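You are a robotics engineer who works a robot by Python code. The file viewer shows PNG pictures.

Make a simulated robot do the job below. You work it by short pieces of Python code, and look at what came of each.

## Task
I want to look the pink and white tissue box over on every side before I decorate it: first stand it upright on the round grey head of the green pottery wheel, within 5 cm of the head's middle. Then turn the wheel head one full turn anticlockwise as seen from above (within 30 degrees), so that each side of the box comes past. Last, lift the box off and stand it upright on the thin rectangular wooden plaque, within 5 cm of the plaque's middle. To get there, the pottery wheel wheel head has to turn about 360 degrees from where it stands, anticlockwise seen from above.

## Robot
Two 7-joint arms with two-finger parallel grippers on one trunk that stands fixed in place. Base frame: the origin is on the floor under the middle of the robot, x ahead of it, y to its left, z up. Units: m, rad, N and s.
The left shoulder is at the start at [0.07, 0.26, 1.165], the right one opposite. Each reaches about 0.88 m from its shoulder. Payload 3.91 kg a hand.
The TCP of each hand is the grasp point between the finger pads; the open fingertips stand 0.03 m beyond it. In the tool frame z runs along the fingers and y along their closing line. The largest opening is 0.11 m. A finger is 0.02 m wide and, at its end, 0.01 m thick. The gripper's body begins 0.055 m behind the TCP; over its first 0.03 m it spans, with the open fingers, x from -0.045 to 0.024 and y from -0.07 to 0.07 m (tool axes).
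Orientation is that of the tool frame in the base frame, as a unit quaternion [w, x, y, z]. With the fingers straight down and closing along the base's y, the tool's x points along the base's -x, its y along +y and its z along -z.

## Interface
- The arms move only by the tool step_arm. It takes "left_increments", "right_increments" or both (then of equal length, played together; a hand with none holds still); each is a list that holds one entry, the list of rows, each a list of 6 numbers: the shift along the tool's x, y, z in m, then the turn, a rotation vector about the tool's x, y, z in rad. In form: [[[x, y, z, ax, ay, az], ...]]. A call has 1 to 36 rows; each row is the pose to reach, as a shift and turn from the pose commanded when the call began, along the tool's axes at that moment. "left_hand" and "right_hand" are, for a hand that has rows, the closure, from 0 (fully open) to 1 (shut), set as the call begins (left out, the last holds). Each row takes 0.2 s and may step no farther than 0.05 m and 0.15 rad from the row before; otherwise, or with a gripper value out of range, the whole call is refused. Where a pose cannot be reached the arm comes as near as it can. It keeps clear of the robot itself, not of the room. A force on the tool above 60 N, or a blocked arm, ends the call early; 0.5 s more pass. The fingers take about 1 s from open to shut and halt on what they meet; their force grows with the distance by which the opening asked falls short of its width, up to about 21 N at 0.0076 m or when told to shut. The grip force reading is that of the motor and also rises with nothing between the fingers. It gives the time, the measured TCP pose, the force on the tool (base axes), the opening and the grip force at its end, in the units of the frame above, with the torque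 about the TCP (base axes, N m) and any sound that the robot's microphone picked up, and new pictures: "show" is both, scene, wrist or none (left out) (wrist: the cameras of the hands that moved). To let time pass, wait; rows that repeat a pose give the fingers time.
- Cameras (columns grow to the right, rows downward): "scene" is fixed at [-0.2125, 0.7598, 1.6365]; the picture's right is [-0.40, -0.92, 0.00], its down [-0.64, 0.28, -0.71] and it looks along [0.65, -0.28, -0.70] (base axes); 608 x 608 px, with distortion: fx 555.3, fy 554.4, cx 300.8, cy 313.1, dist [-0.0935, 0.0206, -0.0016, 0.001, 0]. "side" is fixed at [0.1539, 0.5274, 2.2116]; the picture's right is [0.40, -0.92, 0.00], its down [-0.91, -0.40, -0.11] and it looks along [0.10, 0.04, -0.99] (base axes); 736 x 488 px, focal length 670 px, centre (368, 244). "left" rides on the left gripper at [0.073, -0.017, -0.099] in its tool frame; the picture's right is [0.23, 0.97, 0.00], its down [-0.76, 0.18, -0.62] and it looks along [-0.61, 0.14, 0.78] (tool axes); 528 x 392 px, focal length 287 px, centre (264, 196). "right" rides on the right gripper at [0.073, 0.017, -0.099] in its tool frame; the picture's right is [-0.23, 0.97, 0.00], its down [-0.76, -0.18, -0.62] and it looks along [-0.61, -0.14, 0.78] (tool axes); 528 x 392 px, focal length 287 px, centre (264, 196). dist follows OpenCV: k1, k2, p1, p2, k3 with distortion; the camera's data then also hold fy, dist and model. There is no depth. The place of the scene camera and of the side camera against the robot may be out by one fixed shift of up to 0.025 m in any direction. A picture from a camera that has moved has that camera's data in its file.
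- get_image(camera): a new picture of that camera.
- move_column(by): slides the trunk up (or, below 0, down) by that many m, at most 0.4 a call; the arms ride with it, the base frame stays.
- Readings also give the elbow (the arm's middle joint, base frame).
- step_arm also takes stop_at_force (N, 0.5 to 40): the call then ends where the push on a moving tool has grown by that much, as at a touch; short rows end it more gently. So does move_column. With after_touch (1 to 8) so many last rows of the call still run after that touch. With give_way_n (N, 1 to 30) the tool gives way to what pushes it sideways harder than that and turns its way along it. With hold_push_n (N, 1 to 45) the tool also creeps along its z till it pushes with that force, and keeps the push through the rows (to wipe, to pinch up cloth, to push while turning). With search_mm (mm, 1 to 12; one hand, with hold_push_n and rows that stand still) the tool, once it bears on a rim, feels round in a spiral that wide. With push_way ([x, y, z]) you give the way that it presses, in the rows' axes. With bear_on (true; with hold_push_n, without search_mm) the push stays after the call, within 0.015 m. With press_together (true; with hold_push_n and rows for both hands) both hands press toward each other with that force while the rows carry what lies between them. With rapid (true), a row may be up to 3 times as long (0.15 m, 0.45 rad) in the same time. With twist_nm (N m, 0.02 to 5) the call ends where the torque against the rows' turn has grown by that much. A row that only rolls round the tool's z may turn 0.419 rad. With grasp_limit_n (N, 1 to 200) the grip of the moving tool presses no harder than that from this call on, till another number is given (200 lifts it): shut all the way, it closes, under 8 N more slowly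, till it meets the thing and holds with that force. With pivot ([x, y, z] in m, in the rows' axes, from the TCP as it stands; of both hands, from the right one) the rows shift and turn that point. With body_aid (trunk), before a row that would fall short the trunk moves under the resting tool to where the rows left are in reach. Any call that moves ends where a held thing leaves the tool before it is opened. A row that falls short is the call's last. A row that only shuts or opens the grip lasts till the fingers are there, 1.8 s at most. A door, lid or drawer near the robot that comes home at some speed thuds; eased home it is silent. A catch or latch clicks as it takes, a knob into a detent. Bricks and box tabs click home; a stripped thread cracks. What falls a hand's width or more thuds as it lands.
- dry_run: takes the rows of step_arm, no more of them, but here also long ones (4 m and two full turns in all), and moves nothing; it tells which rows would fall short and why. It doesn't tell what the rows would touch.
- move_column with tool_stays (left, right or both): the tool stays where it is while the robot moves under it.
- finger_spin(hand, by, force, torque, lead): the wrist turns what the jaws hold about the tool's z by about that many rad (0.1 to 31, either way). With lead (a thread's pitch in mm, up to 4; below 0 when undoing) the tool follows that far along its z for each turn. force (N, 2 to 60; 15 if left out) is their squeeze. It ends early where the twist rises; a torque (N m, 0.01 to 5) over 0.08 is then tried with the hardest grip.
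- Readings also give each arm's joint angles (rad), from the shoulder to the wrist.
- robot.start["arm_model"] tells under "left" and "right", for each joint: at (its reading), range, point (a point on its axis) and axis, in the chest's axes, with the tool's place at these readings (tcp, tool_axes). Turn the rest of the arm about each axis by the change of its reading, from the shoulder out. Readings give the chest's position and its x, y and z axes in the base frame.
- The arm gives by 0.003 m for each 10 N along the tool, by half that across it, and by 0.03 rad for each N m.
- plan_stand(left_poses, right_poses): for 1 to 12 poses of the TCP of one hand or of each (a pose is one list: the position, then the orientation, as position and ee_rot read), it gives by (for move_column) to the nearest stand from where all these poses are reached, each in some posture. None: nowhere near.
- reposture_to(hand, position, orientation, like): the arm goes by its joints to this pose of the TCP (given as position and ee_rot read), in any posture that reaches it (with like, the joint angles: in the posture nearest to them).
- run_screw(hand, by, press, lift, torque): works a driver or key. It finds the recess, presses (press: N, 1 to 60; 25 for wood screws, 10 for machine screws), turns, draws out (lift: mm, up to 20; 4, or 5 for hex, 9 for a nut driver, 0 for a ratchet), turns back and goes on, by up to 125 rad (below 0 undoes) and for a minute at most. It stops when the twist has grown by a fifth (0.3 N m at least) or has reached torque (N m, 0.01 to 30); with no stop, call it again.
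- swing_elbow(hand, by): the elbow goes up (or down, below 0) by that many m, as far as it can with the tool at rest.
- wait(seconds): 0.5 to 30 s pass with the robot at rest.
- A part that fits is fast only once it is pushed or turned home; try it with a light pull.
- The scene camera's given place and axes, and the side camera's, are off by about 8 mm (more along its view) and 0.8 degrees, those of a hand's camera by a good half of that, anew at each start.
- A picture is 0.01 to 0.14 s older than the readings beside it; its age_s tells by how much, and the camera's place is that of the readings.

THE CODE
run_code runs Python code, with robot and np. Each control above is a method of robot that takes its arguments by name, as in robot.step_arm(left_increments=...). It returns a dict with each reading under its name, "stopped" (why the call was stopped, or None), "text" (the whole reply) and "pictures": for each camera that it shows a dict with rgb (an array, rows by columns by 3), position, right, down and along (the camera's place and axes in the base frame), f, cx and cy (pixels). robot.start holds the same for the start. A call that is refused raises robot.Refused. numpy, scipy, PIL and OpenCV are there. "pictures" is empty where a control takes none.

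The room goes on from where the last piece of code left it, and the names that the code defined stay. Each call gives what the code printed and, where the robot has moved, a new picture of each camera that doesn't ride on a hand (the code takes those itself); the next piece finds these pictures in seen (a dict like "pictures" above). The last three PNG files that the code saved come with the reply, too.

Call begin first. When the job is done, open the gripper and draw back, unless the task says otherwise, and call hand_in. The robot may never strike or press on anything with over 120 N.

Request:
begin()

```text
The code runs in /workdir/runs/start0.
time: 0.0
left_position: [0.3485, 0.4639, 1.0964]
left_ee_rot: [0.0, 0.001, 1.0, -0.001]
left_force: [0.2, 0.7, 0.6]
left_moment: [-0.03, 0.01, -0.01]
left_gripper_width: 0.11
left_gripper_force: 0.0
left_joint angles: [-0.091, 2.213, 0.258, 2.203, -1.255, 0.583, 2.414]
left_elbow: [0.1208, 0.5589, 1.3965]
right_position: [0.456, 0.0234, 1.1687]
right_ee_rot: [0.0, 0.0, 1.0, -0.001]
right_force: [0.5, 0.6, -0.4]
right_moment: [0.02, 0.02, 0.0]
right_gripper_width: 0.1102
right_gripper_force: 0.0
right_joint angles: [2.487, -0.093, -2.009, 1.559, -1.026, 0.916, -3.007]
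right_elbow: [0.307, -0.1965, 1.4519]
trunk travel left (down, up): [-0.675, 0.265]
chest position: [0.0007, 0.0001, 1.1642]
chest axes: [[1.0, -0.0002, -0.0001], [0.0002, 1.0, -0.0002], [0.0001, 0.0002, 1.0]]
at 0 s; pictures: scene, side
```

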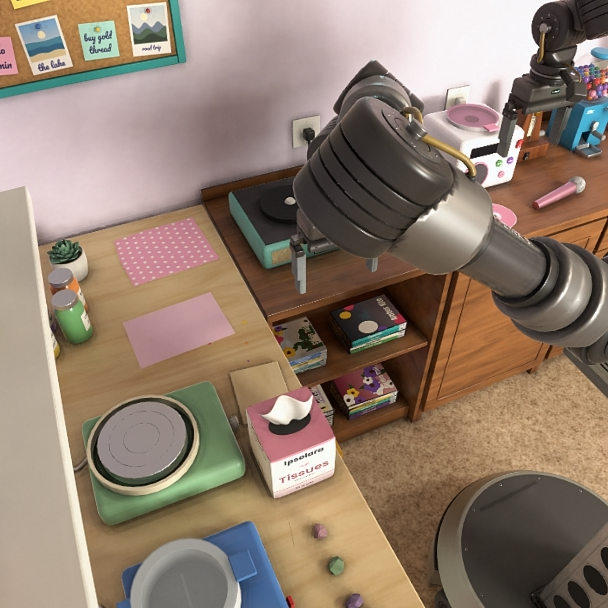

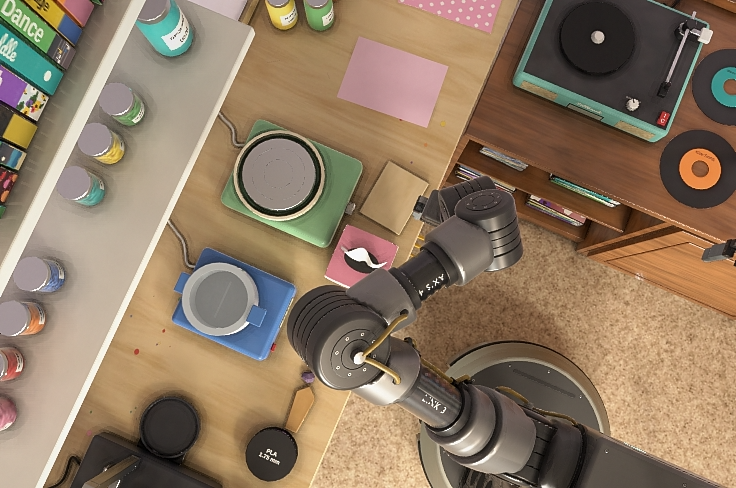

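```python
import numpy as np, cv2
from PIL import Image
print(robot.start.keys())
for k,v in robot.start.items():
    if k not in ('pictures','text'): print(k, v)
P={}
for c in ['scene','side','left','right']:
    r=robot.get_image(c)
    p=r['pictures'][c]; P[c]=p
    print(c,{k:v for k,v in p.items() if k!='rgb'})
Image.fromarray(P['left']['rgb']).resize((1056,784),Image.LANCZOS).save('left.png')
Image.fromarray(P['side']['rgb']).crop((180,80,480,380)).resize((1200,1200),Image.LANCZOS).save('side_c.png')
Image.fromarray(P['scene']['rgb']).crop((60,330,380,560)).resize((1280,920),Image.LANCZOS).save('scene_c.png')
```

```text
dict_keys(['stopped', 'text', 'time', 'left_position', 'left_ee_rot', 'left_force', 'left_moment', 'left_gripper_width', 'left_gripper_force', 'left_joint angles', 'left_elbow', 'right_position', 'right_ee_rot', 'right_force', 'right_moment', 'right_gripper_width', 'right_gripper_force', 'right_joint angles', 'right_elbow', 'trunk travel left (down, up)', 'chest position', 'chest axes', 'pictures', 'arm_model'])
stopped None
time 0.0
left_position [0.3485, 0.4639, 1.0964]
left_ee_rot [0.0, 0.001, 1.0, -0.001]
left_force [0.2, 0.7, 0.6]
left_moment [-0.03, 0.01, -0.01]
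left_gripper_width 0.11
left_gripper_force 0.0
left_joint angles [-0.091, 2.213, 0.258, 2.203, -1.255, 0.583, 2.414]
left_elbow [0.1208, 0.5589, 1.3965]
right_position [0.456, 0.0234, 1.1687]
right_ee_rot [0.0, 0.0, 1.0, -0.001]
right_force [0.5, 0.6, -0.4]
right_moment [0.02, 0.02, 0.0]
right_gripper_width 0.1102
right_gripper_force 0.0
right_joint angles [2.487, -0.093, -2.009, 1.559, -1.026, 0.916, -3.007]
right_elbow [0.307, -0.1965, 1.4519]
trunk travel left (down, up) [-0.675, 0.265]
chest position [0.0007, 0.0001, 1.1642]
chest axes [[1.0, -0.0002, -0.0001], [0.0002, 1.0, -0.0002], [0.0001, 0.0002, 1.0]]
arm_model {'left': {'at': [-0.09041, 2.2136, 0.25848, 2.20261, -1.25507, 0.58346, 2.41344], 'range': [[-1.15192, 2.96706], [-0.40143, 2.56563], [-2.56563, 2.56563], [0.03491, 2.51327], [-1.46608, 1.46608], [-2.00713, 2.00713], [-3.00197, 3.00197]], 'point': [[0.0699, 0.1875, 0.0001], [0.0699, 0.2599, 0.0001], [0.076, 0.3507, 0.0679], [0.1208, 0.5579, 0.2298], [0.3164, 0.4368, 0.1868], [0.3483, 0.4651, 0.122], [0.3483, 0.4651, 0.067]], 'axis': [[0.0, -1.0, -0.0002], [0.9959, 0.0, -0.0902], [-0.0541, -0.8002, -0.5972], [0.1847, 0.5798, -0.7936], [-0.6233, -0.5552, -0.5507], [-0.665, 0.7468, -0.0003], [0.0, 0.0004, 1.0]], 'slides': [False, False, False, False, False, False, False], 'tcp': [0.3483, 0.4651, -0.068], 'tool_axes': [[-1.0, 0.0007, 0.0], [0.0007, 1.0, -0.0004], [0.0, -0.0004, -1.0]]}, 'right': {'at': [2.4864, -0.09268, -2.00852, 1.55806, -1.02713, 0.91647, -3.0079], 'range': [[-1.15192, 2.96706], [-0.40143, 2.56563], [-2.56563, 2.56563], [0.03491, 2.51327], [-1.46608, 1.46608], [-2.00713, 2.00713], [-3.00197, 3.00197]], 'point': [[0.0699, -0.1881, 0.0], [0.0699, -0.2604, 0.0], [0.1387, -0.2499, 0.0897], [0.3082, -0.1975, 0.2888], [0.3949, 0.0145, 0.2404],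 [0.4559, 0.0228, 0.1932], [0.4559, 0.0228, 0.1382]], 'axis': [[0.0, -1.0, -0.0002], [0.793, 0.0001, -0.6092], [0.6066, 0.0924, 0.7896], [-0.7421, 0.422, 0.5207], [0.6029, 0.0809, 0.7937], [-0.1333, 0.9911, 0.0003], [0.0003, 0.0003, -1.0]], 'slides': [False, False, False, False, False, False, False], 'tcp': [0.4559, 0.0228, 0.0032], 'tool_axes': [[-1.0, -0.0001, -0.0003], [-0.0001, 1.0, 0.0003], [0.0003, 0.0003, -1.0]]}}
Traceback (most recent call last):
  File "code1", line 9, in <module>
    r=robot.get_image(c)
TypeError: Robot.__getattr__.<locals>.call() takes 0 positional arguments but 1 was given
at 0 s; pictures: none, as the robot has not moved
```

```python
P={}
for c in ['scene','side','left','right']:
    r=robot.get_image(camera=c)
    p=r['pictures'][c]; P[c]=p
    print(c,{k:v for k,v in p.items() if k!='rgb'})
Image.fromarray(P['left']['rgb']).resize((1056,784),Image.LANCZOS).save('left.png')
Image.fromarray(P['side']['rgb']).crop((180,80,480,380)).resize((1200,1200),Image.LANCZOS).save('side_c.png')
Image.fromarray(P['scene']['rgb']).crop((60,330,380,560)).resize((1280,920),Image.LANCZOS).save('scene_c.png')
```

```text
scene {'position': array([-0.2125,  0.7598,  1.6365]), 'right': array([-0.4002, -0.9164,  0.    ]), 'down': array([-0.6439,  0.2812, -0.7115]), 'along': array([ 0.6521, -0.2847, -0.7027]), 'f': 555.3, 'cx': 300.8, 'cy': 313.1, 'fy': 554.4, 'dist': array([-0.0935,  0.0206, -0.0016,  0.001 ,  0.    ]), 'model': 'radial', 'age_s': 0.041}
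side {'position': array([0.1539, 0.5274, 2.2116]), 'right': array([ 0.3978, -0.9175,  0.    ]), 'down': array([-0.9123, -0.3955, -0.1065]), 'along': array([ 0.0977,  0.0424, -0.9943]), 'f': 670.4, 'cx': 368.0, 'cy': 244.0, 'age_s': 0.041}
left {'position': array([0.2761, 0.4477, 1.1961]), 'right': array([-2.268e-01,  9.739e-01, -7.000e-04]), 'down': array([0.7623, 0.178 , 0.6223]), 'along': array([ 0.6062,  0.1406, -0.7828]), 'f': 286.8, 'cx': 264.0, 'cy': 196.0, 'age_s': 0.024}
right {'position': array([0.3837, 0.0404, 1.2653]), 'right': array([2.282e-01, 9.736e-01, 9.000e-04]), 'down': array([ 0.761 , -0.1789,  0.6237]), 'along': array([ 0.6073, -0.1417, -0.7817]), 'f': 286.8, 'cx': 264.0, 'cy': 196.0, 'age_s': 0.056}
at 0 s; pictures: left.png, side_c.png, scene_c.png
```

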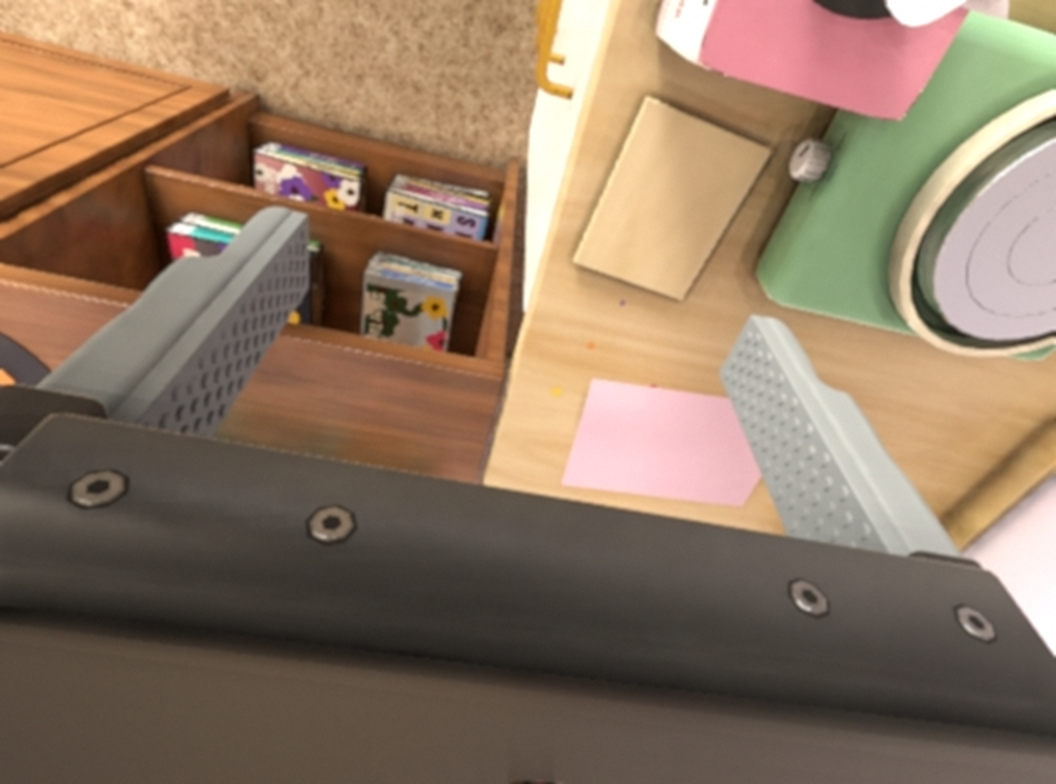

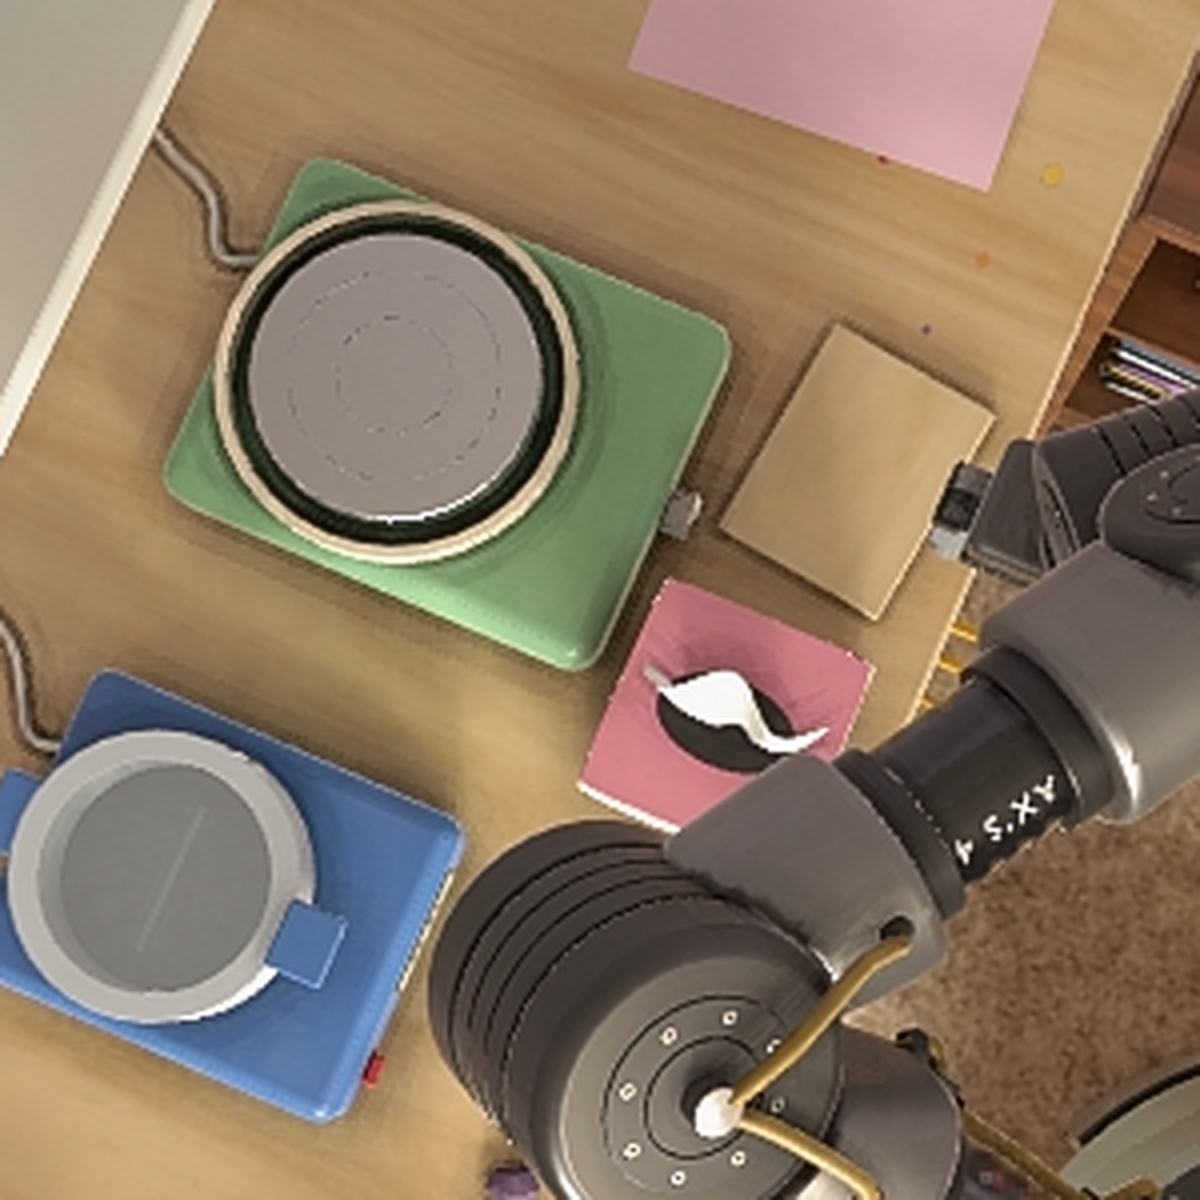

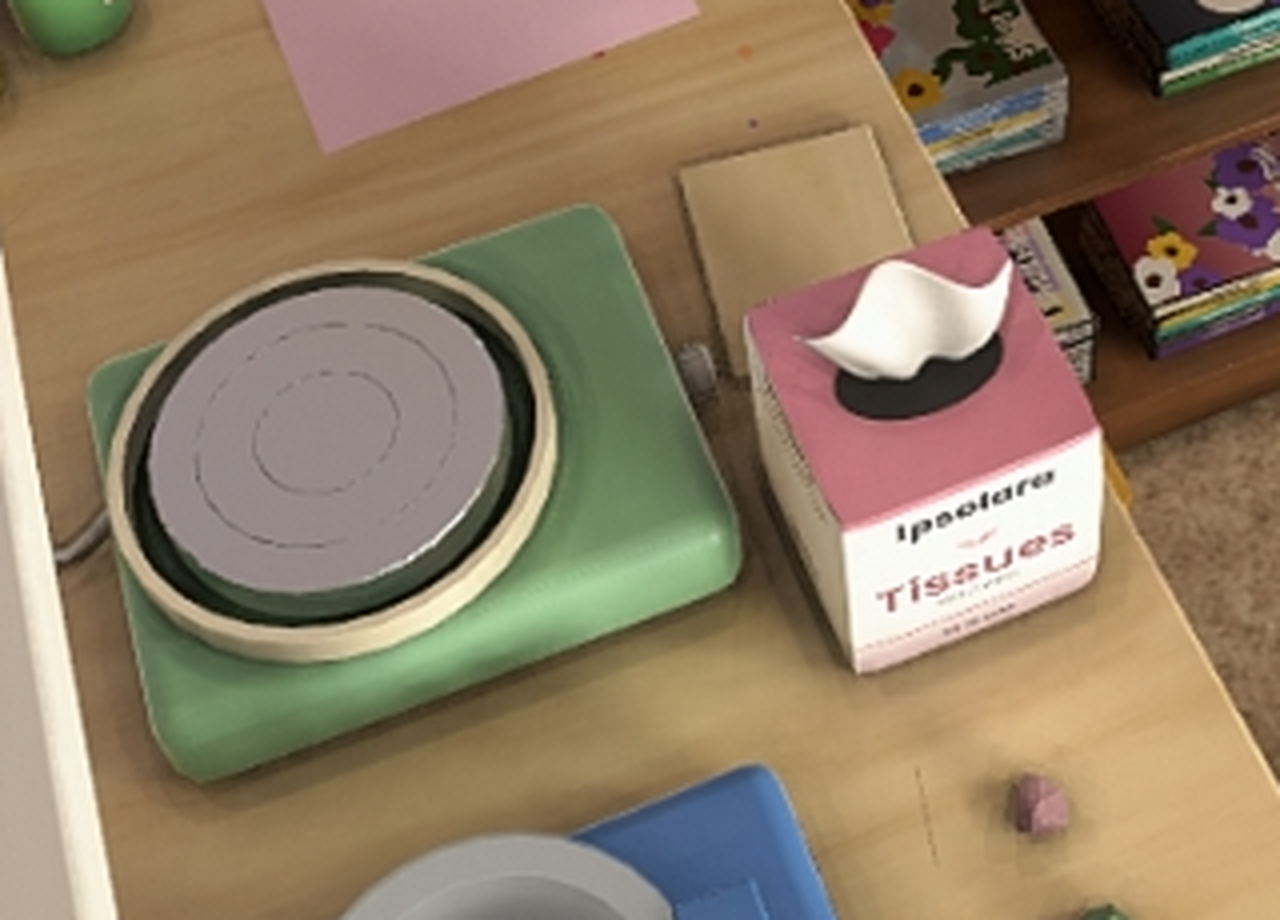

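```python
from scipy.spatial.transform import Rotation as Rot
np.set_printoptions(precision=4,suppress=True)
def ray(p,u,v):
    K=np.array([[p['f'],0,p['cx']],[0,p.get('fy',p['f']),p['cy']],[0,0,1]])
    if 'dist' in p:
        x,y=cv2.undistortPoints(np.array([[[u,v]]],float),K,np.array(p['dist'],float))[0,0]
    else:
        x=(u-p['cx'])/p['f']; y=(v-p['cy'])/p['f']
    d=x*np.array(p['right'])+y*np.array(p['down'])+np.array(p['along'])
    return np.array(p['position']),d/np.linalg.norm(d)
def proj(p,X):
    X=np.atleast_2d(X)-np.array(p['position'])
    c=np.stack([X@p['right'],X@p['down'],X@p['along']],1)
    K=np.array([[p['f'],0,p['cx']],[0,p.get('fy',p['f']),p['cy']],[0,0,1]])
    return cv2.projectPoints(c,np.zeros(3),np.zeros(3),K,np.array(p.get('dist',np.zeros(5)),float))[0][:,0]
def tri(*obs):
    A=np.zeros((3,3));b=np.zeros(3);rs=[]
    for p,u,v in obs:
        o,d=ray(p,u,v);M=np.eye(3)-np.outer(d,d);A+=M;b+=M@o;rs.append((o,M))
    X=np.linalg.solve(A,b)
    return X,np.array([np.linalg.norm(M@(X-o)) for o,M in rs])
def onz(p,u,v,z):
    o,d=ray(p,u,v);return o+d*(z-o[2])/d[2]
sd=lambda x,y:(P['side'],180+x/4,80+y/4)
sc=lambda x,y:(P['scene'],60+x/4,330+y/4)
lf=lambda x,y:(P['left'],x/2,y/2)
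print('box far-left top',tri(sd(668,578),sc(745,313),lf(902,120)))
print('box far-right top',tri(sd(877,665),sc(990,226),lf(698,66)))
print('box near-left top',tri(sd(580,785),sc(842,530)))
print('plaque',tri(sd(838,323),sc(680,170),lf(683,299)))
print('plaque',tri(sd(996,413),sc(868,125),lf(573,262)))
print('plaque',tri(sd(720,526),lf(770,147)))
print('plaque',tri(sd(875,619),lf(647,96)))
print('wheel c',tri(sd(394,375),sc(326,433)))
print('dots',tri(sd(926,329),sc(753,123),lf(622,302)),tri(sd(982,260),sc(745,52),lf(591,345)))
print('paper',tri(sd(989,190),sc(697,14),lf(592,379)))
```

```text
box far-left top (array([0.3012, 0.6334, 0.9072]), array([0.0028, 0.0025, 0.001 ]))
box far-right top (array([0.3009, 0.5264, 0.9124]), array([0.0015, 0.0031, 0.0034]))
box near-left top (array([0.1903, 0.6334, 0.9142]), array([0.0009, 0.0009]))
plaque (array([0.4711, 0.6154, 0.7974]), array([0.0054, 0.0035, 0.0049]))
plaque (array([0.4594, 0.5206, 0.7995]), array([0.0051, 0.0026, 0.0055]))
plaque (array([0.3494, 0.6318, 0.7898]), array([0.0017, 0.0017]))
plaque (array([0.3349, 0.5356, 0.8089]), array([0.0006, 0.0006]))
wheel c (array([0.3449, 0.8059, 0.8623]), array([0.0048, 0.0048]))
dots (array([0.4882, 0.5712, 0.7922]), array([0.0052, 0.0032, 0.0057])) (array([0.5355, 0.5589, 0.7906]), array([0.0053, 0.0037, 0.0067]))
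paper (array([0.5745, 0.5715, 0.7856]), array([0.0051, 0.0037, 0.0075]))
at 0 s; pictures: none, as the robot has not moved
```

```python
print('shelf corner',tri((P['side'],253,27),(P['scene'],27,187)))
X,_=tri((P['side'],253,27),(P['scene'],27,187))
print(onz(P['side'],43,488,X[2]),onz(P['scene'],97,608,X[2]))
for n,(x,y) in dict(a=(250,375),b=(541,375),c=(394,234),d=(394,520)).items(): print('head',onz(*sd(x,y),0.86))
for n,(x,y) in dict(a=(214,380),b=(581,380),c=(397,198),d=(397,563)).items(): print('pan',onz(*sd(x,y),0.855))
print('box bottom', onz(*sc(858,674),0.785), onz(*sc(1095,585),0.785))
print('box top', [onz(*sc(x,y),0.912) for x,y in [(745,313),(990,226),(1102,428),(842,530)]])
S={'last':robot.start}
def q2R(q): return Rot.from_quat([q[1],q[2],q[3],q[0]]).as_matrix()
def R2q(R):
    q=Rot.from_matrix(R).as_quat(); return [float(q[3]),float(q[0]),float(q[1]),float(q[2])]
def pose(h='left'):
    r=S['last']; return np.array(r[h+'_position']),q2R(r[h+'_ee_rot'])
def rows_to(wps,h='left',ds=0.03,da=0.1):
    p0,R0=pose(h); rows=[]; pp,Rp=p0,R0
    for p,R in wps:
        p=np.array(p,float); rv=Rot.from_matrix(Rp.T@R).as_rotvec()
        n=max(1,int(np.ceil(max(np.linalg.norm(p-pp)/ds,np.linalg.norm(rv)/da))))
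        for i in range(1,n+1):
            pi=pp+(p-pp)*i/n; Ri=Rp@Rot.from_rotvec(rv*i/n).as_matrix()
            rows.append([float(v) for v in np.r_[R0.T@(pi-p0),Rot.from_matrix(R0.T@Ri).as_rotvec()]])
        pp,Rp=p,R
    return rows
def rep(r,h='left'):
    print('t',r['time'],'stop',r['stopped'],'pos',r[h+'_position'],'q',r[h+'_ee_rot'],'F',r[h+'_force'],'M',r[h+'_moment'],'w',r[h+'_gripper_width'],'gf',r[h+'_gripper_force'],'\n   J',r[h+'_joint angles'],'elb',r[h+'_elbow'],'chest z',r['chest position'][2])
def go(wps,h='left',ds=0.03,da=0.1,hold=0,quiet=False,**kw):
    rows=rows_to(wps,h,ds,da); rows+= [rows[-1]]*hold
    r=robot.step_arm(**{h+'_increments':[rows]},**kw); S['last']=r
    if not quiet: rep(r,h)
    return r
def dry(wps,h='left',ds=0.05,da=0.15):
    r=robot.dry_run(**{h+'_increments':[rows_to(wps,h,ds,da)]}); print(r['text']); return r
def Rz(a): return Rot.from_euler('z',a,degrees=True).as_matrix()
def Rx(a): return Rot.from_euler('x',a,degrees=True).as_matrix()
def Ry(a): return Rot.from_euler('y',a,degrees=True).as_matrix()
RD=np.diag([-1.,1,-1])
def snap(c,name=None,scale=2):
    p=robot.get_image(camera=c)['pictures'][c]
    if name:
        im=Image.fromarray(p['rgb']); im.resize((im.width*scale,im.height*scale),Image.LANCZOS).save(name)
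    return p
dry([([0.25,0.56,1.09],RD)])
dry([([0.25,0.58,1.09],Rz(90)@RD)])
dry([([0.25,0.58,1.09],Rz(-90)@RD)])
```

```text
shelf corner (array([0.4701, 0.8423, 1.2741]), array([0.0051, 0.0051]))
[-0.2338  0.8389  1.2741] [-0.0646  0.8333  1.2741]
head [0.3173 0.8788 0.86  ]
head [0.3766 0.7419 0.86  ]
head [0.4141 0.8414 0.86  ]
head [0.2781 0.7802 0.86  ]
pan [0.3081 0.896  0.855 ]
pan [0.3832 0.7228 0.855 ]
pan [0.433 0.849 0.855]
pan [0.2589 0.7706 0.855 ]
box bottom [0.1965 0.6285 0.785 ] [0.1944 0.5214 0.785 ]
box top [array([0.2971, 0.6319, 0.912 ]), array([0.2981, 0.5249, 0.912 ]), array([0.1925, 0.5255, 0.912 ]), array([0.1911, 0.6322, 0.912 ])]
every row is in reach
left hand would fall short: row 7, 8, 9, 10, 11 (row 7: joint 5, 7 at its end (1 is at the shoulder); short by 0.011 m and 0.14 rad; another posture of the arm reaches the last pose; with body_aid the robot looks for a place from which the rows are in reach)
every row is in reach
at 0 s; pictures: scene, side
```

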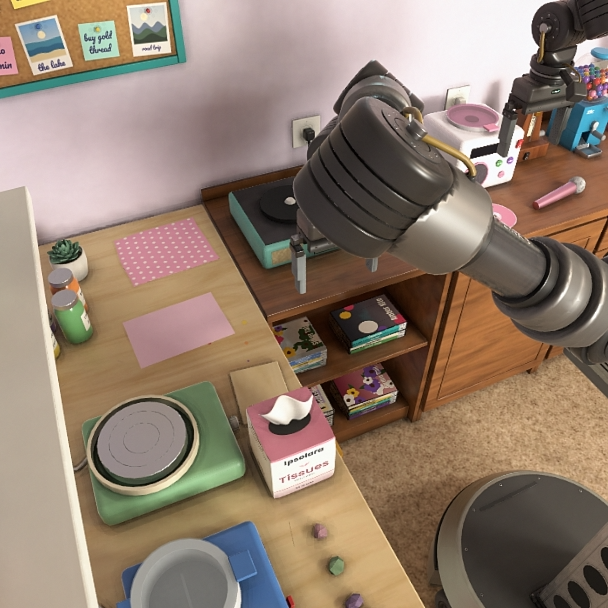

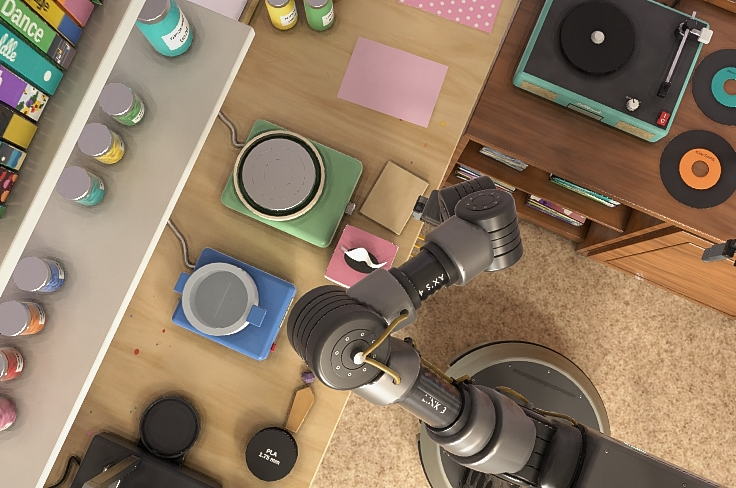

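```python
r=go([([0.20,0.58,1.07],RD)],hold=2)
V={}
V['a']=snap('left','a.png')
```

```text
t 2.1 stop None pos [0.2018, 0.5793, 1.0728] q [0.0, 0.0, 1.0, -0.001] F [0.4, -0.2, 0.4] M [0.0, 0.01, 0.0] w 0.11 gf 0.0 
   J [0.555, 2.327, -0.634, 2.234, -1.201, 0.52, 1.895] elb [-0.0407, 0.5468, 1.391] chest z 1.1654
at 2 s; pictures: scene, side, a.png
```

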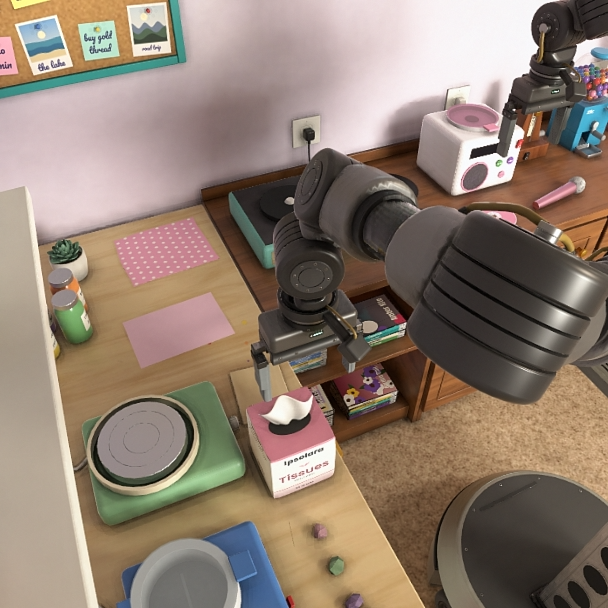

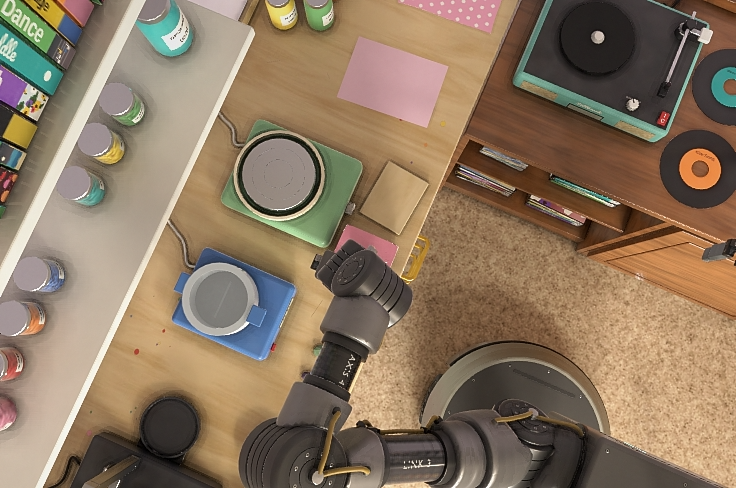

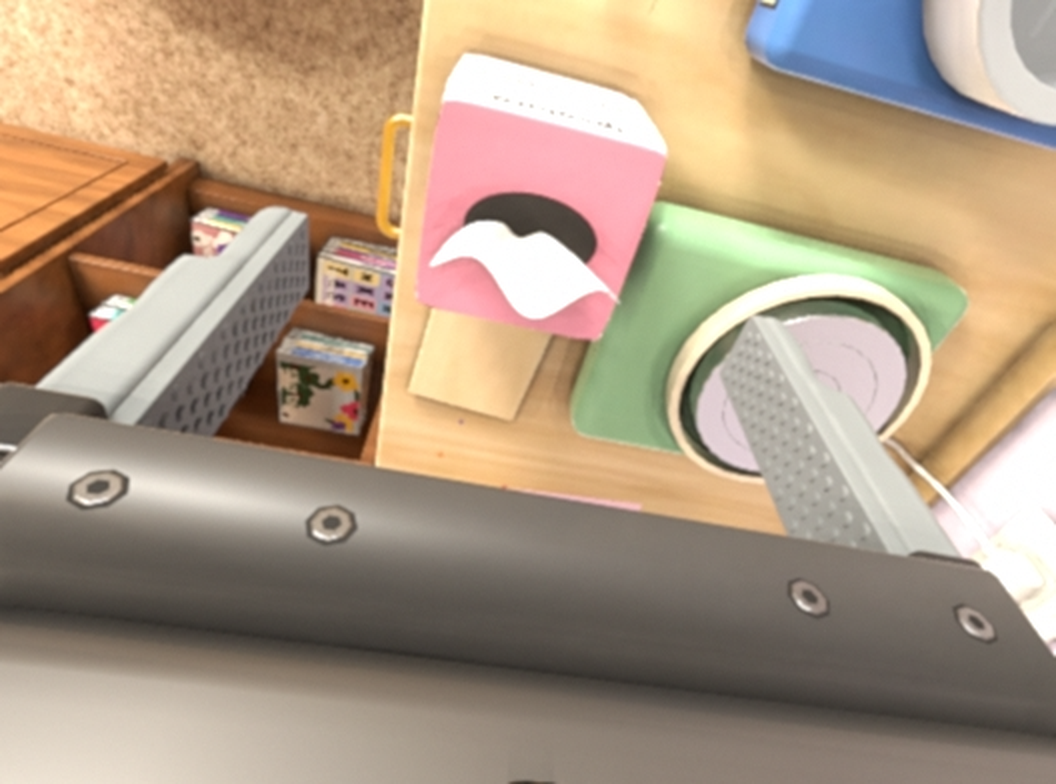

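```python
def view(k,p,R):
    go([(p,R)],hold=2); r=robot.wait(seconds=0.5); S['last']=r
    V[k]=snap('left',k+'.png'); V[k]['tcp']=pose()
V['a']['tcp']=pose()
view('b',[0.19,0.52,1.02],Rz(15)@RD)
view('c',[0.20,0.64,1.02],Rz(-35)@RD)
view('d',[0.25,0.62,1.03],Rz(-90)@RD)
```

```text
t 3.2 stop None pos [0.1893, 0.52, 1.0199] q [-0.001, -0.13, 0.992, 0.002] F [0.4, -0.6, -0.2] M [0.01, -0.03, -0.02] w 0.11 gf 0.0 
   J [0.59, 2.251, -0.661, 2.51, -1.14, 0.347, 2.438] elb [-0.034, 0.5659, 1.36] chest z 1.1648
t 6.1 stop None pos [0.1997, 0.6424, 1.0187] q [-0.001, 0.302, 0.953, 0.001] F [-0.5, 0.2, -0.4] M [-0.01, 0.02, 0.03] w 0.11 gf 0.0 
   J [0.56, 2.217, -0.838, 2.049, -1.168, 0.394, 1.089] elb [-0.0233, 0.5777, 1.3545] chest z 1.1648
t 9.1 stop None pos [0.2499, 0.6198, 1.028] q [0.005, 0.707, 0.707, 0.0] F [-0.3, 0.2, 0.3] M [-0.01, 0.01, 0.02] w 0.11 gf 0.1 
   J [0.38, 2.187, -0.63, 2.046, -1.136, 0.428, 0.262] elb [0.0192, 0.5777, 1.3646] chest z 1.1648
at 10 s; pictures: scene, side, b.png, c.png, d.png
```

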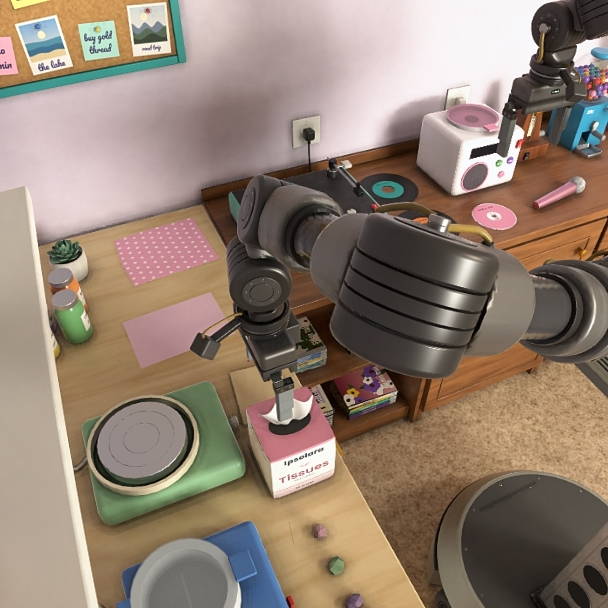

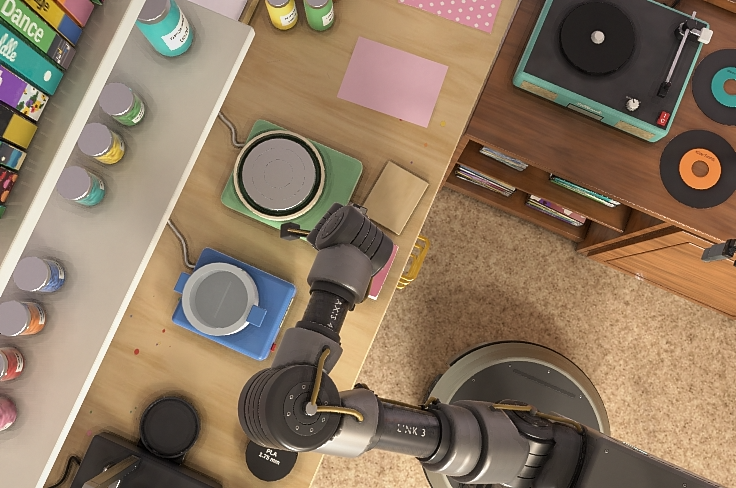

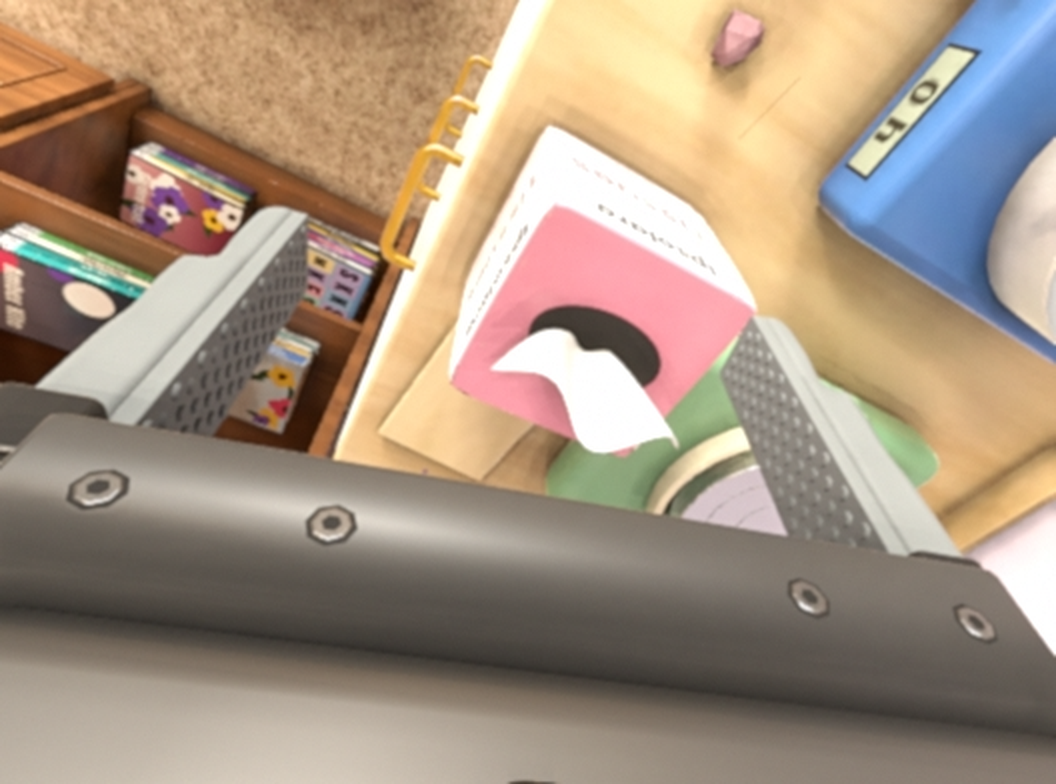

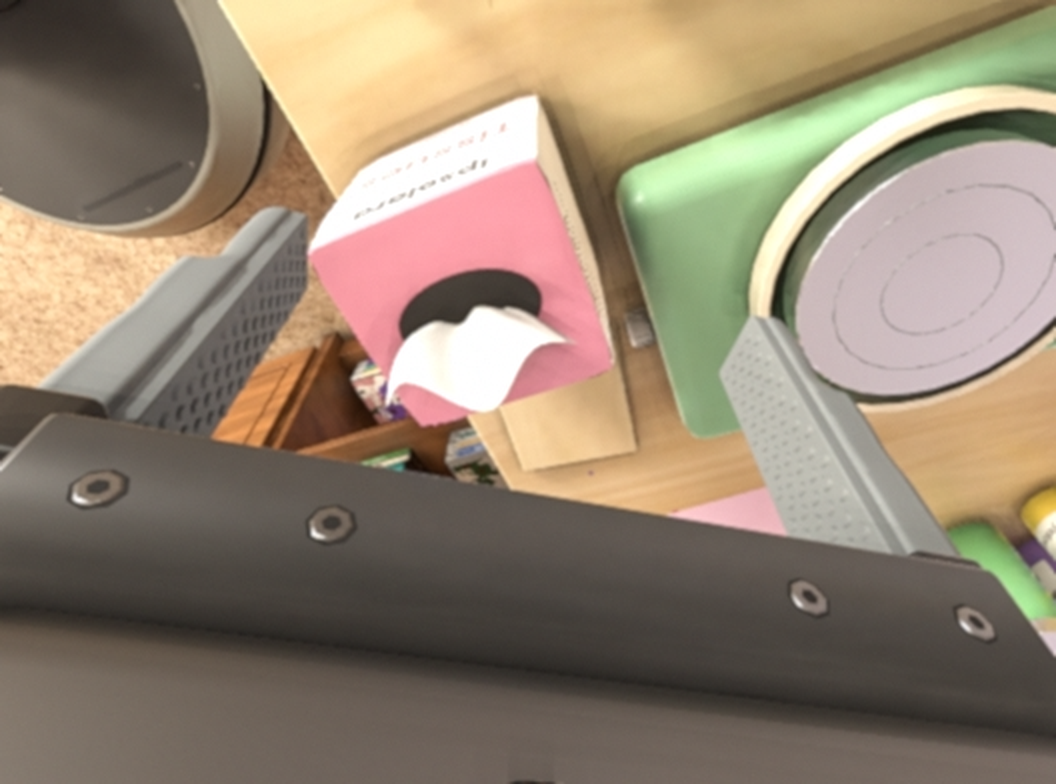

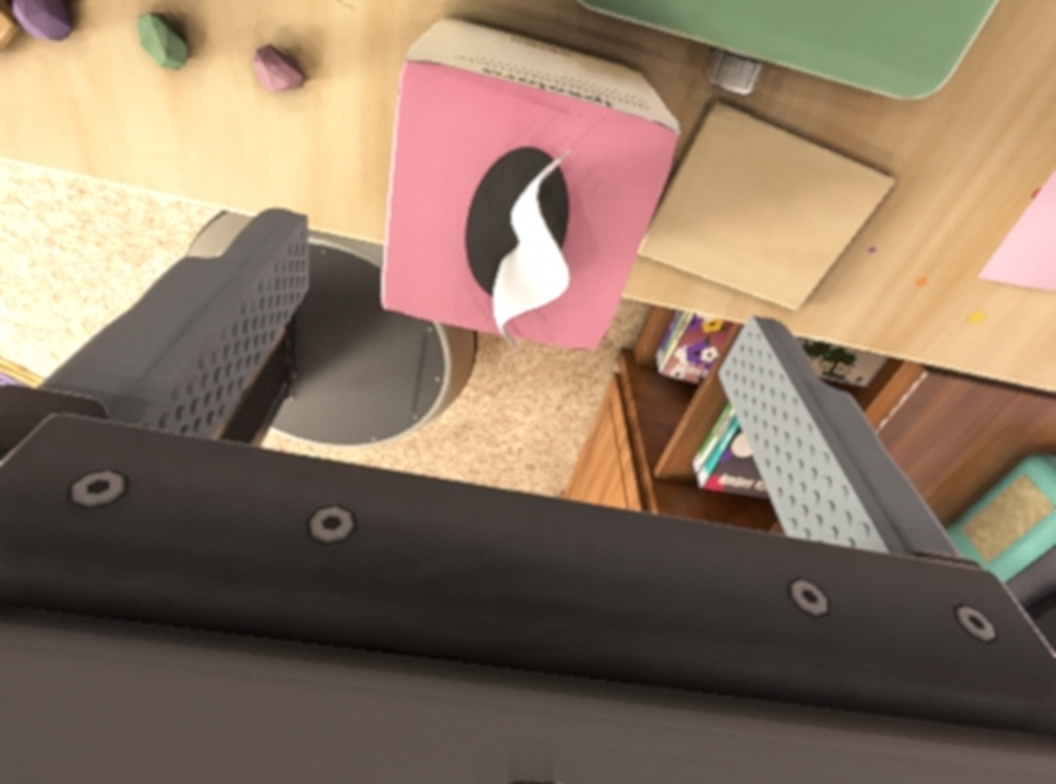

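```python
from scipy.optimize import least_squares
V['s']=P['left']; V['s']['tcp']=(np.array(robot.start['left_position']),q2R(robot.start['left_ee_rot']))
V['side']=P['side']; V['scene']=P['scene']
O={'a':dict(T1=(443,101),T2=(667,154),T3=(600,340),T4=(416,300),B1=(465,53),B2=(634,97),PL1=(409,392),PL2=(513,419),pu=(461,421),orr=(441,454)),
'b':dict(T1=(553,207),T2=(756,311),T3=(627,458),T4=(450,381),B1=(550,126),PL1=(379,432),PL2=(481,481),pu=(425,471)),
'c':dict(T1=(309,254),T2=(536,160),T3=(613,368),T4=(419,426),B2=(535,95),PL1=(524,471),PL2=(636,450),pu=(591,472),W=(942,283)),
'd':dict(T1=(383,305),T2=(407,60),T3=(679,131),T4=(597,349),B2=(445,18),B3=(637,71),PL1=(797,310),PL2=(894,180),PL3=(720,101),PL4=(640,253),pu=(872,250),orr=(921,282),ye=(977,318),pap=(980,278)),
's':dict(T3=(902,120),T4=(698,66),PL1=(573,262),PL2=(683,299),PL3=(770,147),PL4=(647,96),pu=(622,302),orr=(591,345),ye=(557,392),pap=(592,379))}
O={k:{n:(x/2,y/2) for n,(x,y) in v.items()} for k,v in O.items()}
O['side']={n:sd(*xy)[1:] for n,xy in dict(T3=(668,578),T4=(877,665),T2=(580,785),PL2=(838,323),PL1=(996,413),PL3=(720,526),PL4=(875,619),W=(394,375),pu=(926,329),orr=(982,260),ye=(1051,174),pap=(989,190)).items()}
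O['scene']={n:sc(*xy)[1:] for n,xy in dict(T3=(745,313),T4=(990,226),T2=(842,530),T1=(1102,428),B2=(858,674),B1=(1095,585),PL2=(680,170),PL1=(868,125),W=(326,433),pu=(753,123),orr=(745,52),pap=(697,14)).items()}
def corr(p,c):
    q=dict(p); A=np.stack([p['right'],p['down'],p['along']],1)
    q['position']=np.array(p['position'])+A@c[:3]; A2=A@Rot.from_rotvec(c[3:6]).as_matrix()
    q['right'],q['down'],q['along']=A2.T; return q
def BA():
    names=sorted({n for v in O.values() for n in v})
    X0=np.array([tri(*[(V[k],*O[k][n]) for k in O if n in O[k]])[0] for n in names])
    def cam(k,x): return corr(V[k],x[6:12] if k=='side' else x[12:18] if k=='scene' else x[:6])
    def res(x):
        X=x[18:].reshape(-1,3);r=[]
        for k in O:
            ns=list(O[k]); r.append((proj(cam(k,x),X[[names.index(n) for n in ns]])-np.array([O[k][n] for n in ns])).ravel()/0.7)
        r+= [x[:3]/0.003,x[3:6]/0.006,x[6:9]/0.015,x[9:12]/0.012,x[12:15]/0.015,x[15:18]/0.012]
        return np.concatenate(r)
    s=least_squares(res,np.r_[np.zeros(18),X0.ravel()],loss='soft_l1')
    print('rms',np.sqrt(np.mean(s.fun**2)),s.x[:18].reshape(3,6))
    return s.x[:18],dict(zip(names,s.x[18:].reshape(-1,3)))
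CC,X=BA()
for n in X: print(n,X[n])
for a,b in ['12','23','34','41']: print(a,b,np.linalg.norm(X['T'+a]-X['T'+b]),X['T'+a]-X['T'+b])
def cc(p,k='left'): return corr(p,{'left':CC[:6],'side':CC[6:12],'scene':CC[12:18]}[k])
```

```text
rms 0.7598947538728169 [[-0.0002  0.0006 -0.0003 -0.0018 -0.0035 -0.0088]
 [-0.0082 -0.0079  0.0147 -0.0027  0.0011  0.0011]
 [-0.01    0.0094 -0.007  -0.0051 -0.0017  0.0068]]
B1 [0.1953 0.5348 0.7623]
B2 [0.1961 0.6449 0.7623]
B3 [0.2172 0.7026 1.2021]
PL1 [0.471  0.5277 0.7673]
PL2 [0.4805 0.6263 0.7691]
PL3 [0.3554 0.6414 0.7641]
PL4 [0.3426 0.5427 0.7669]
T1 [0.1972 0.5356 0.8825]
T2 [0.1962 0.6447 0.883 ]
T3 [0.3047 0.6449 0.8852]
T4 [0.3059 0.5347 0.8825]
W [0.3489 0.8211 0.8397]
orr [0.5467 0.5672 0.7637]
pap [0.5847 0.5796 0.7629]
pu [0.4995 0.5802 0.7625]
ye [0.606  0.5509 0.7638]
1 2 0.10910635171209426 [ 0.0011 -0.1091 -0.0004]
2 3 0.10855379271311219 [-0.1085 -0.0002 -0.0022]
3 4 0.1103305555275875 [-0.0012  0.1103  0.0027]
4 1 0.10863438119724342 [ 0.1086 -0.001  -0.0001]
at 10 s; pictures: none, as the robot has not moved
```

```python
def overlay(p,pts,name,scale=3,crop=None,lines=None):
    im=cv2.resize(p['rgb'],None,fx=scale,fy=scale,interpolation=cv2.INTER_CUBIC).copy()
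    if len(pts):
        for u,v in proj(p,np.array(pts))*scale:
            cv2.circle(im,(int(round(u-.5)),int(round(v-.5))),2,(255,0,0),-1)
    for L in lines or []:
        uv=proj(p,np.array(L))*scale-.5
        cv2.polylines(im,[np.round(uv*16).astype(np.int32)],False,(0,120,255),1,cv2.LINE_AA,4)
    if crop: im=im[crop[1]*scale:crop[3]*scale,crop[0]*scale:crop[2]*scale]
    Image.fromarray(im).save(name)
p=cc(V['d']); t,R=V['d']['tcp']
pts=[t+R@np.array([x,y,0.03]) for x in(-0.01,0,0.01) for y in(-0.055,0.055,-0.065,0.065)]
overlay(p,pts+[X[n] for n in X],'o.png',4,(100,0,460,260))
def Rg(yaw,tilt): return Rz(yaw)@Rx(tilt)@Rz(-90)@RD
print(Rg(0,40))
for tl in (30,45):
    dry([([0.25,0.55,1.0],Rg(0,tl)),([0.251,0.59,0.86],Rg(0,tl)),([0.251,0.59,0.99],Rg(0,tl)),([0.349,0.821,0.99],Rg(0,tl)),([0.349,0.821,0.94],Rg(0,tl))])
```

```text
[[-0.      1.      0.    ]
 [ 0.766   0.      0.6428]
 [ 0.6428  0.     -0.766 ]]
left hand would fall short: row 4 (row 4: joint 4 at its end (1 is at the shoulder); short by 0.013 m and 0.105 rad; another posture of the arm reaches the last pose; with body_aid the robot looks for a place from which the rows are in reach)
left hand would fall short: row 5, 6, 7, 8, 9, 11, 12 (row 5: joint 2, 4 at its end (1 is at the shoulder); short by 0.013 m and 0.14 rad; another posture of the arm reaches the last pose; with body_aid the robot looks for a place from which the rows are in reach)
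at 10 s; pictures: scene, side, o.png
```

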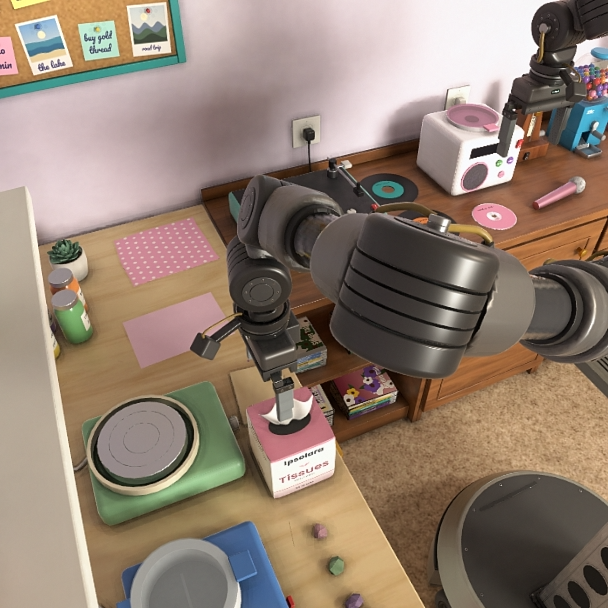

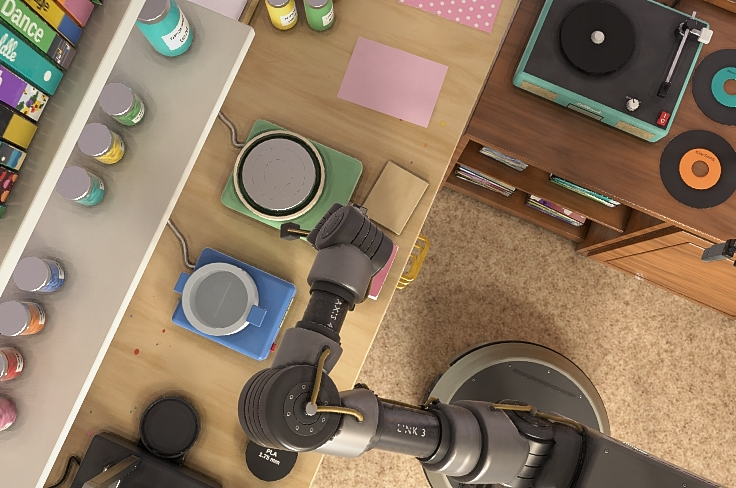

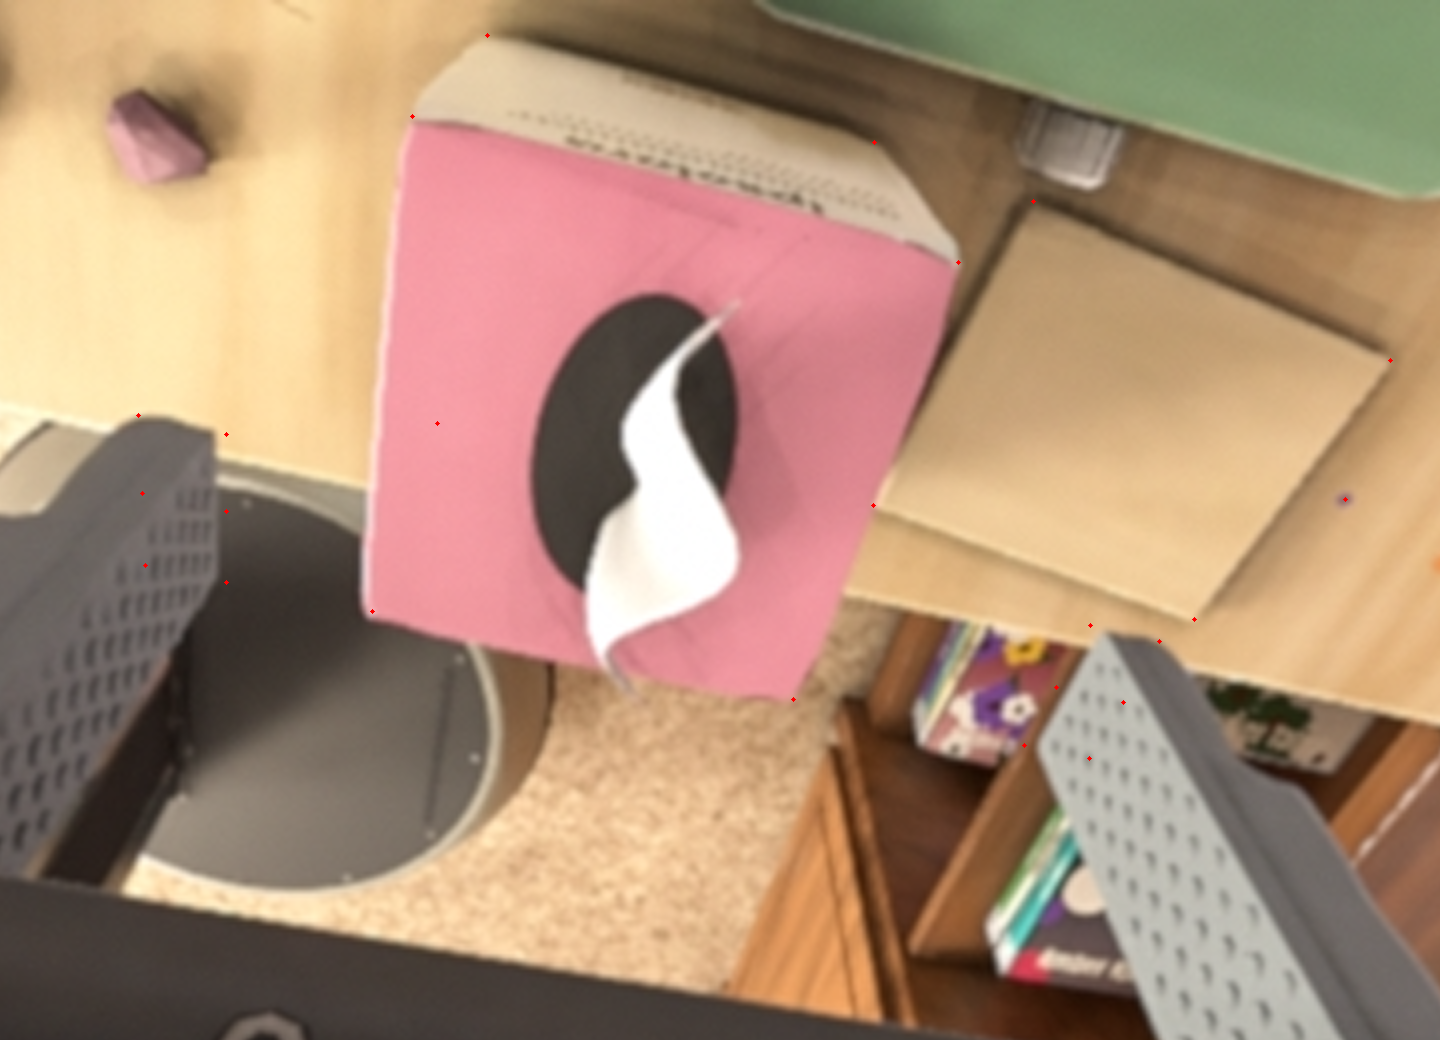

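```python
R0=Rg(0,0)
go([([0.268,0.59,0.96],R0)],hold=2)
r=go([([0.268,0.59,0.895],R0)],ds=0.003,stop_at_force=2)
print(r['text'])
S['last']=robot.wait(seconds=0.5); rep(S['last'])
V['e']=snap('left','e.png',3); V['e']['tcp']=pose()
```

```text
t 10.9 stop None pos [0.2666, 0.5908, 0.9636] q [-0.001, 0.707, 0.708, 0.002] F [-0.6, 0.3, -0.2] M [0.0, 0.04, -0.02] w 0.11 gf 0.1 
   J [0.305, 2.04, -0.609, 2.135, -1.108, 0.236, 0.407] elb [0.0477, 0.6085, 1.3184] chest z 1.1648
t 14.9 stop stopped in row 17 (left hand): the force on the tool changed by as much as was asked; the commanded pose now lies on the row's line, as far along as the tool got pos [0.2668, 0.5913, 0.9143] q [-0.001, 0.707, 0.708, 0.002] F [-0.1, 0.0, 0.4] M [0.0, 0.0, 0.0] w 0.11 gf 0.0 
   J [0.281, 1.953, -0.679, 2.117, -1.066, 0.124, 0.398] elb [0.0598, 0.617, 1.2915] chest z 1.1648
time: 14.9
left_position: [0.2668, 0.5913, 0.9143]
left_ee_rot: [-0.001, 0.707, 0.708, 0.002]
left_force: [-0.1, 0.0, 0.4]
left_moment: [0.0, 0.0, 0.0]
left_gripper_width: 0.11
left_gripper_force: 0.0
left_joint angles: [0.281, 1.953, -0.679, 2.117, -1.066, 0.124, 0.398]
left_elbow: [0.0598, 0.617, 1.2915]
right_position: [0.4568, 0.0237, 1.1675]
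right_ee_rot: [0.0, 0.0, 1.0, -0.001]
right_force: [-0.6, 0.8, 0.6]
right_moment: [0.0, 0.02, 0.02]
right_gripper_width: 0.1102
right_gripper_force: 0.0
right_joint angles: [2.485, -0.093, -2.009, 1.557, -1.026, 0.916, -3.007]
right_elbow: [0.3095, -0.1971, 1.4512]
left joints allow a turn about the tool's z of: [3.316, -2.618]
trunk travel left (down, up): [-0.675, 0.265]
chest position: [0.0001, 0.0012, 1.1648]
chest axes: [[1.0, 0.0, 0.0], [0.0, 1.0, -0.0002], [0.0, 0.0002, 1.0]]
stopped in row 17 (left hand): the force on the tool changed by as much as was asked; the commanded pose now lies on the row's line, as far along as the tool got
t 15.4 stop None pos [0.2669, 0.5913, 0.9143] q [-0.001, 0.707, 0.708, 0.002] F [0.2, 0.0, -0.2] M [-0.04, 0.03, 0.01] w 0.11 gf 0.1 
   J [0.281, 1.953, -0.681, 2.117, -1.065, 0.124, 0.398] elb [0.0598, 0.617, 1.2915] chest z 1.1648
at 15 s; pictures: scene, side, e.png
```

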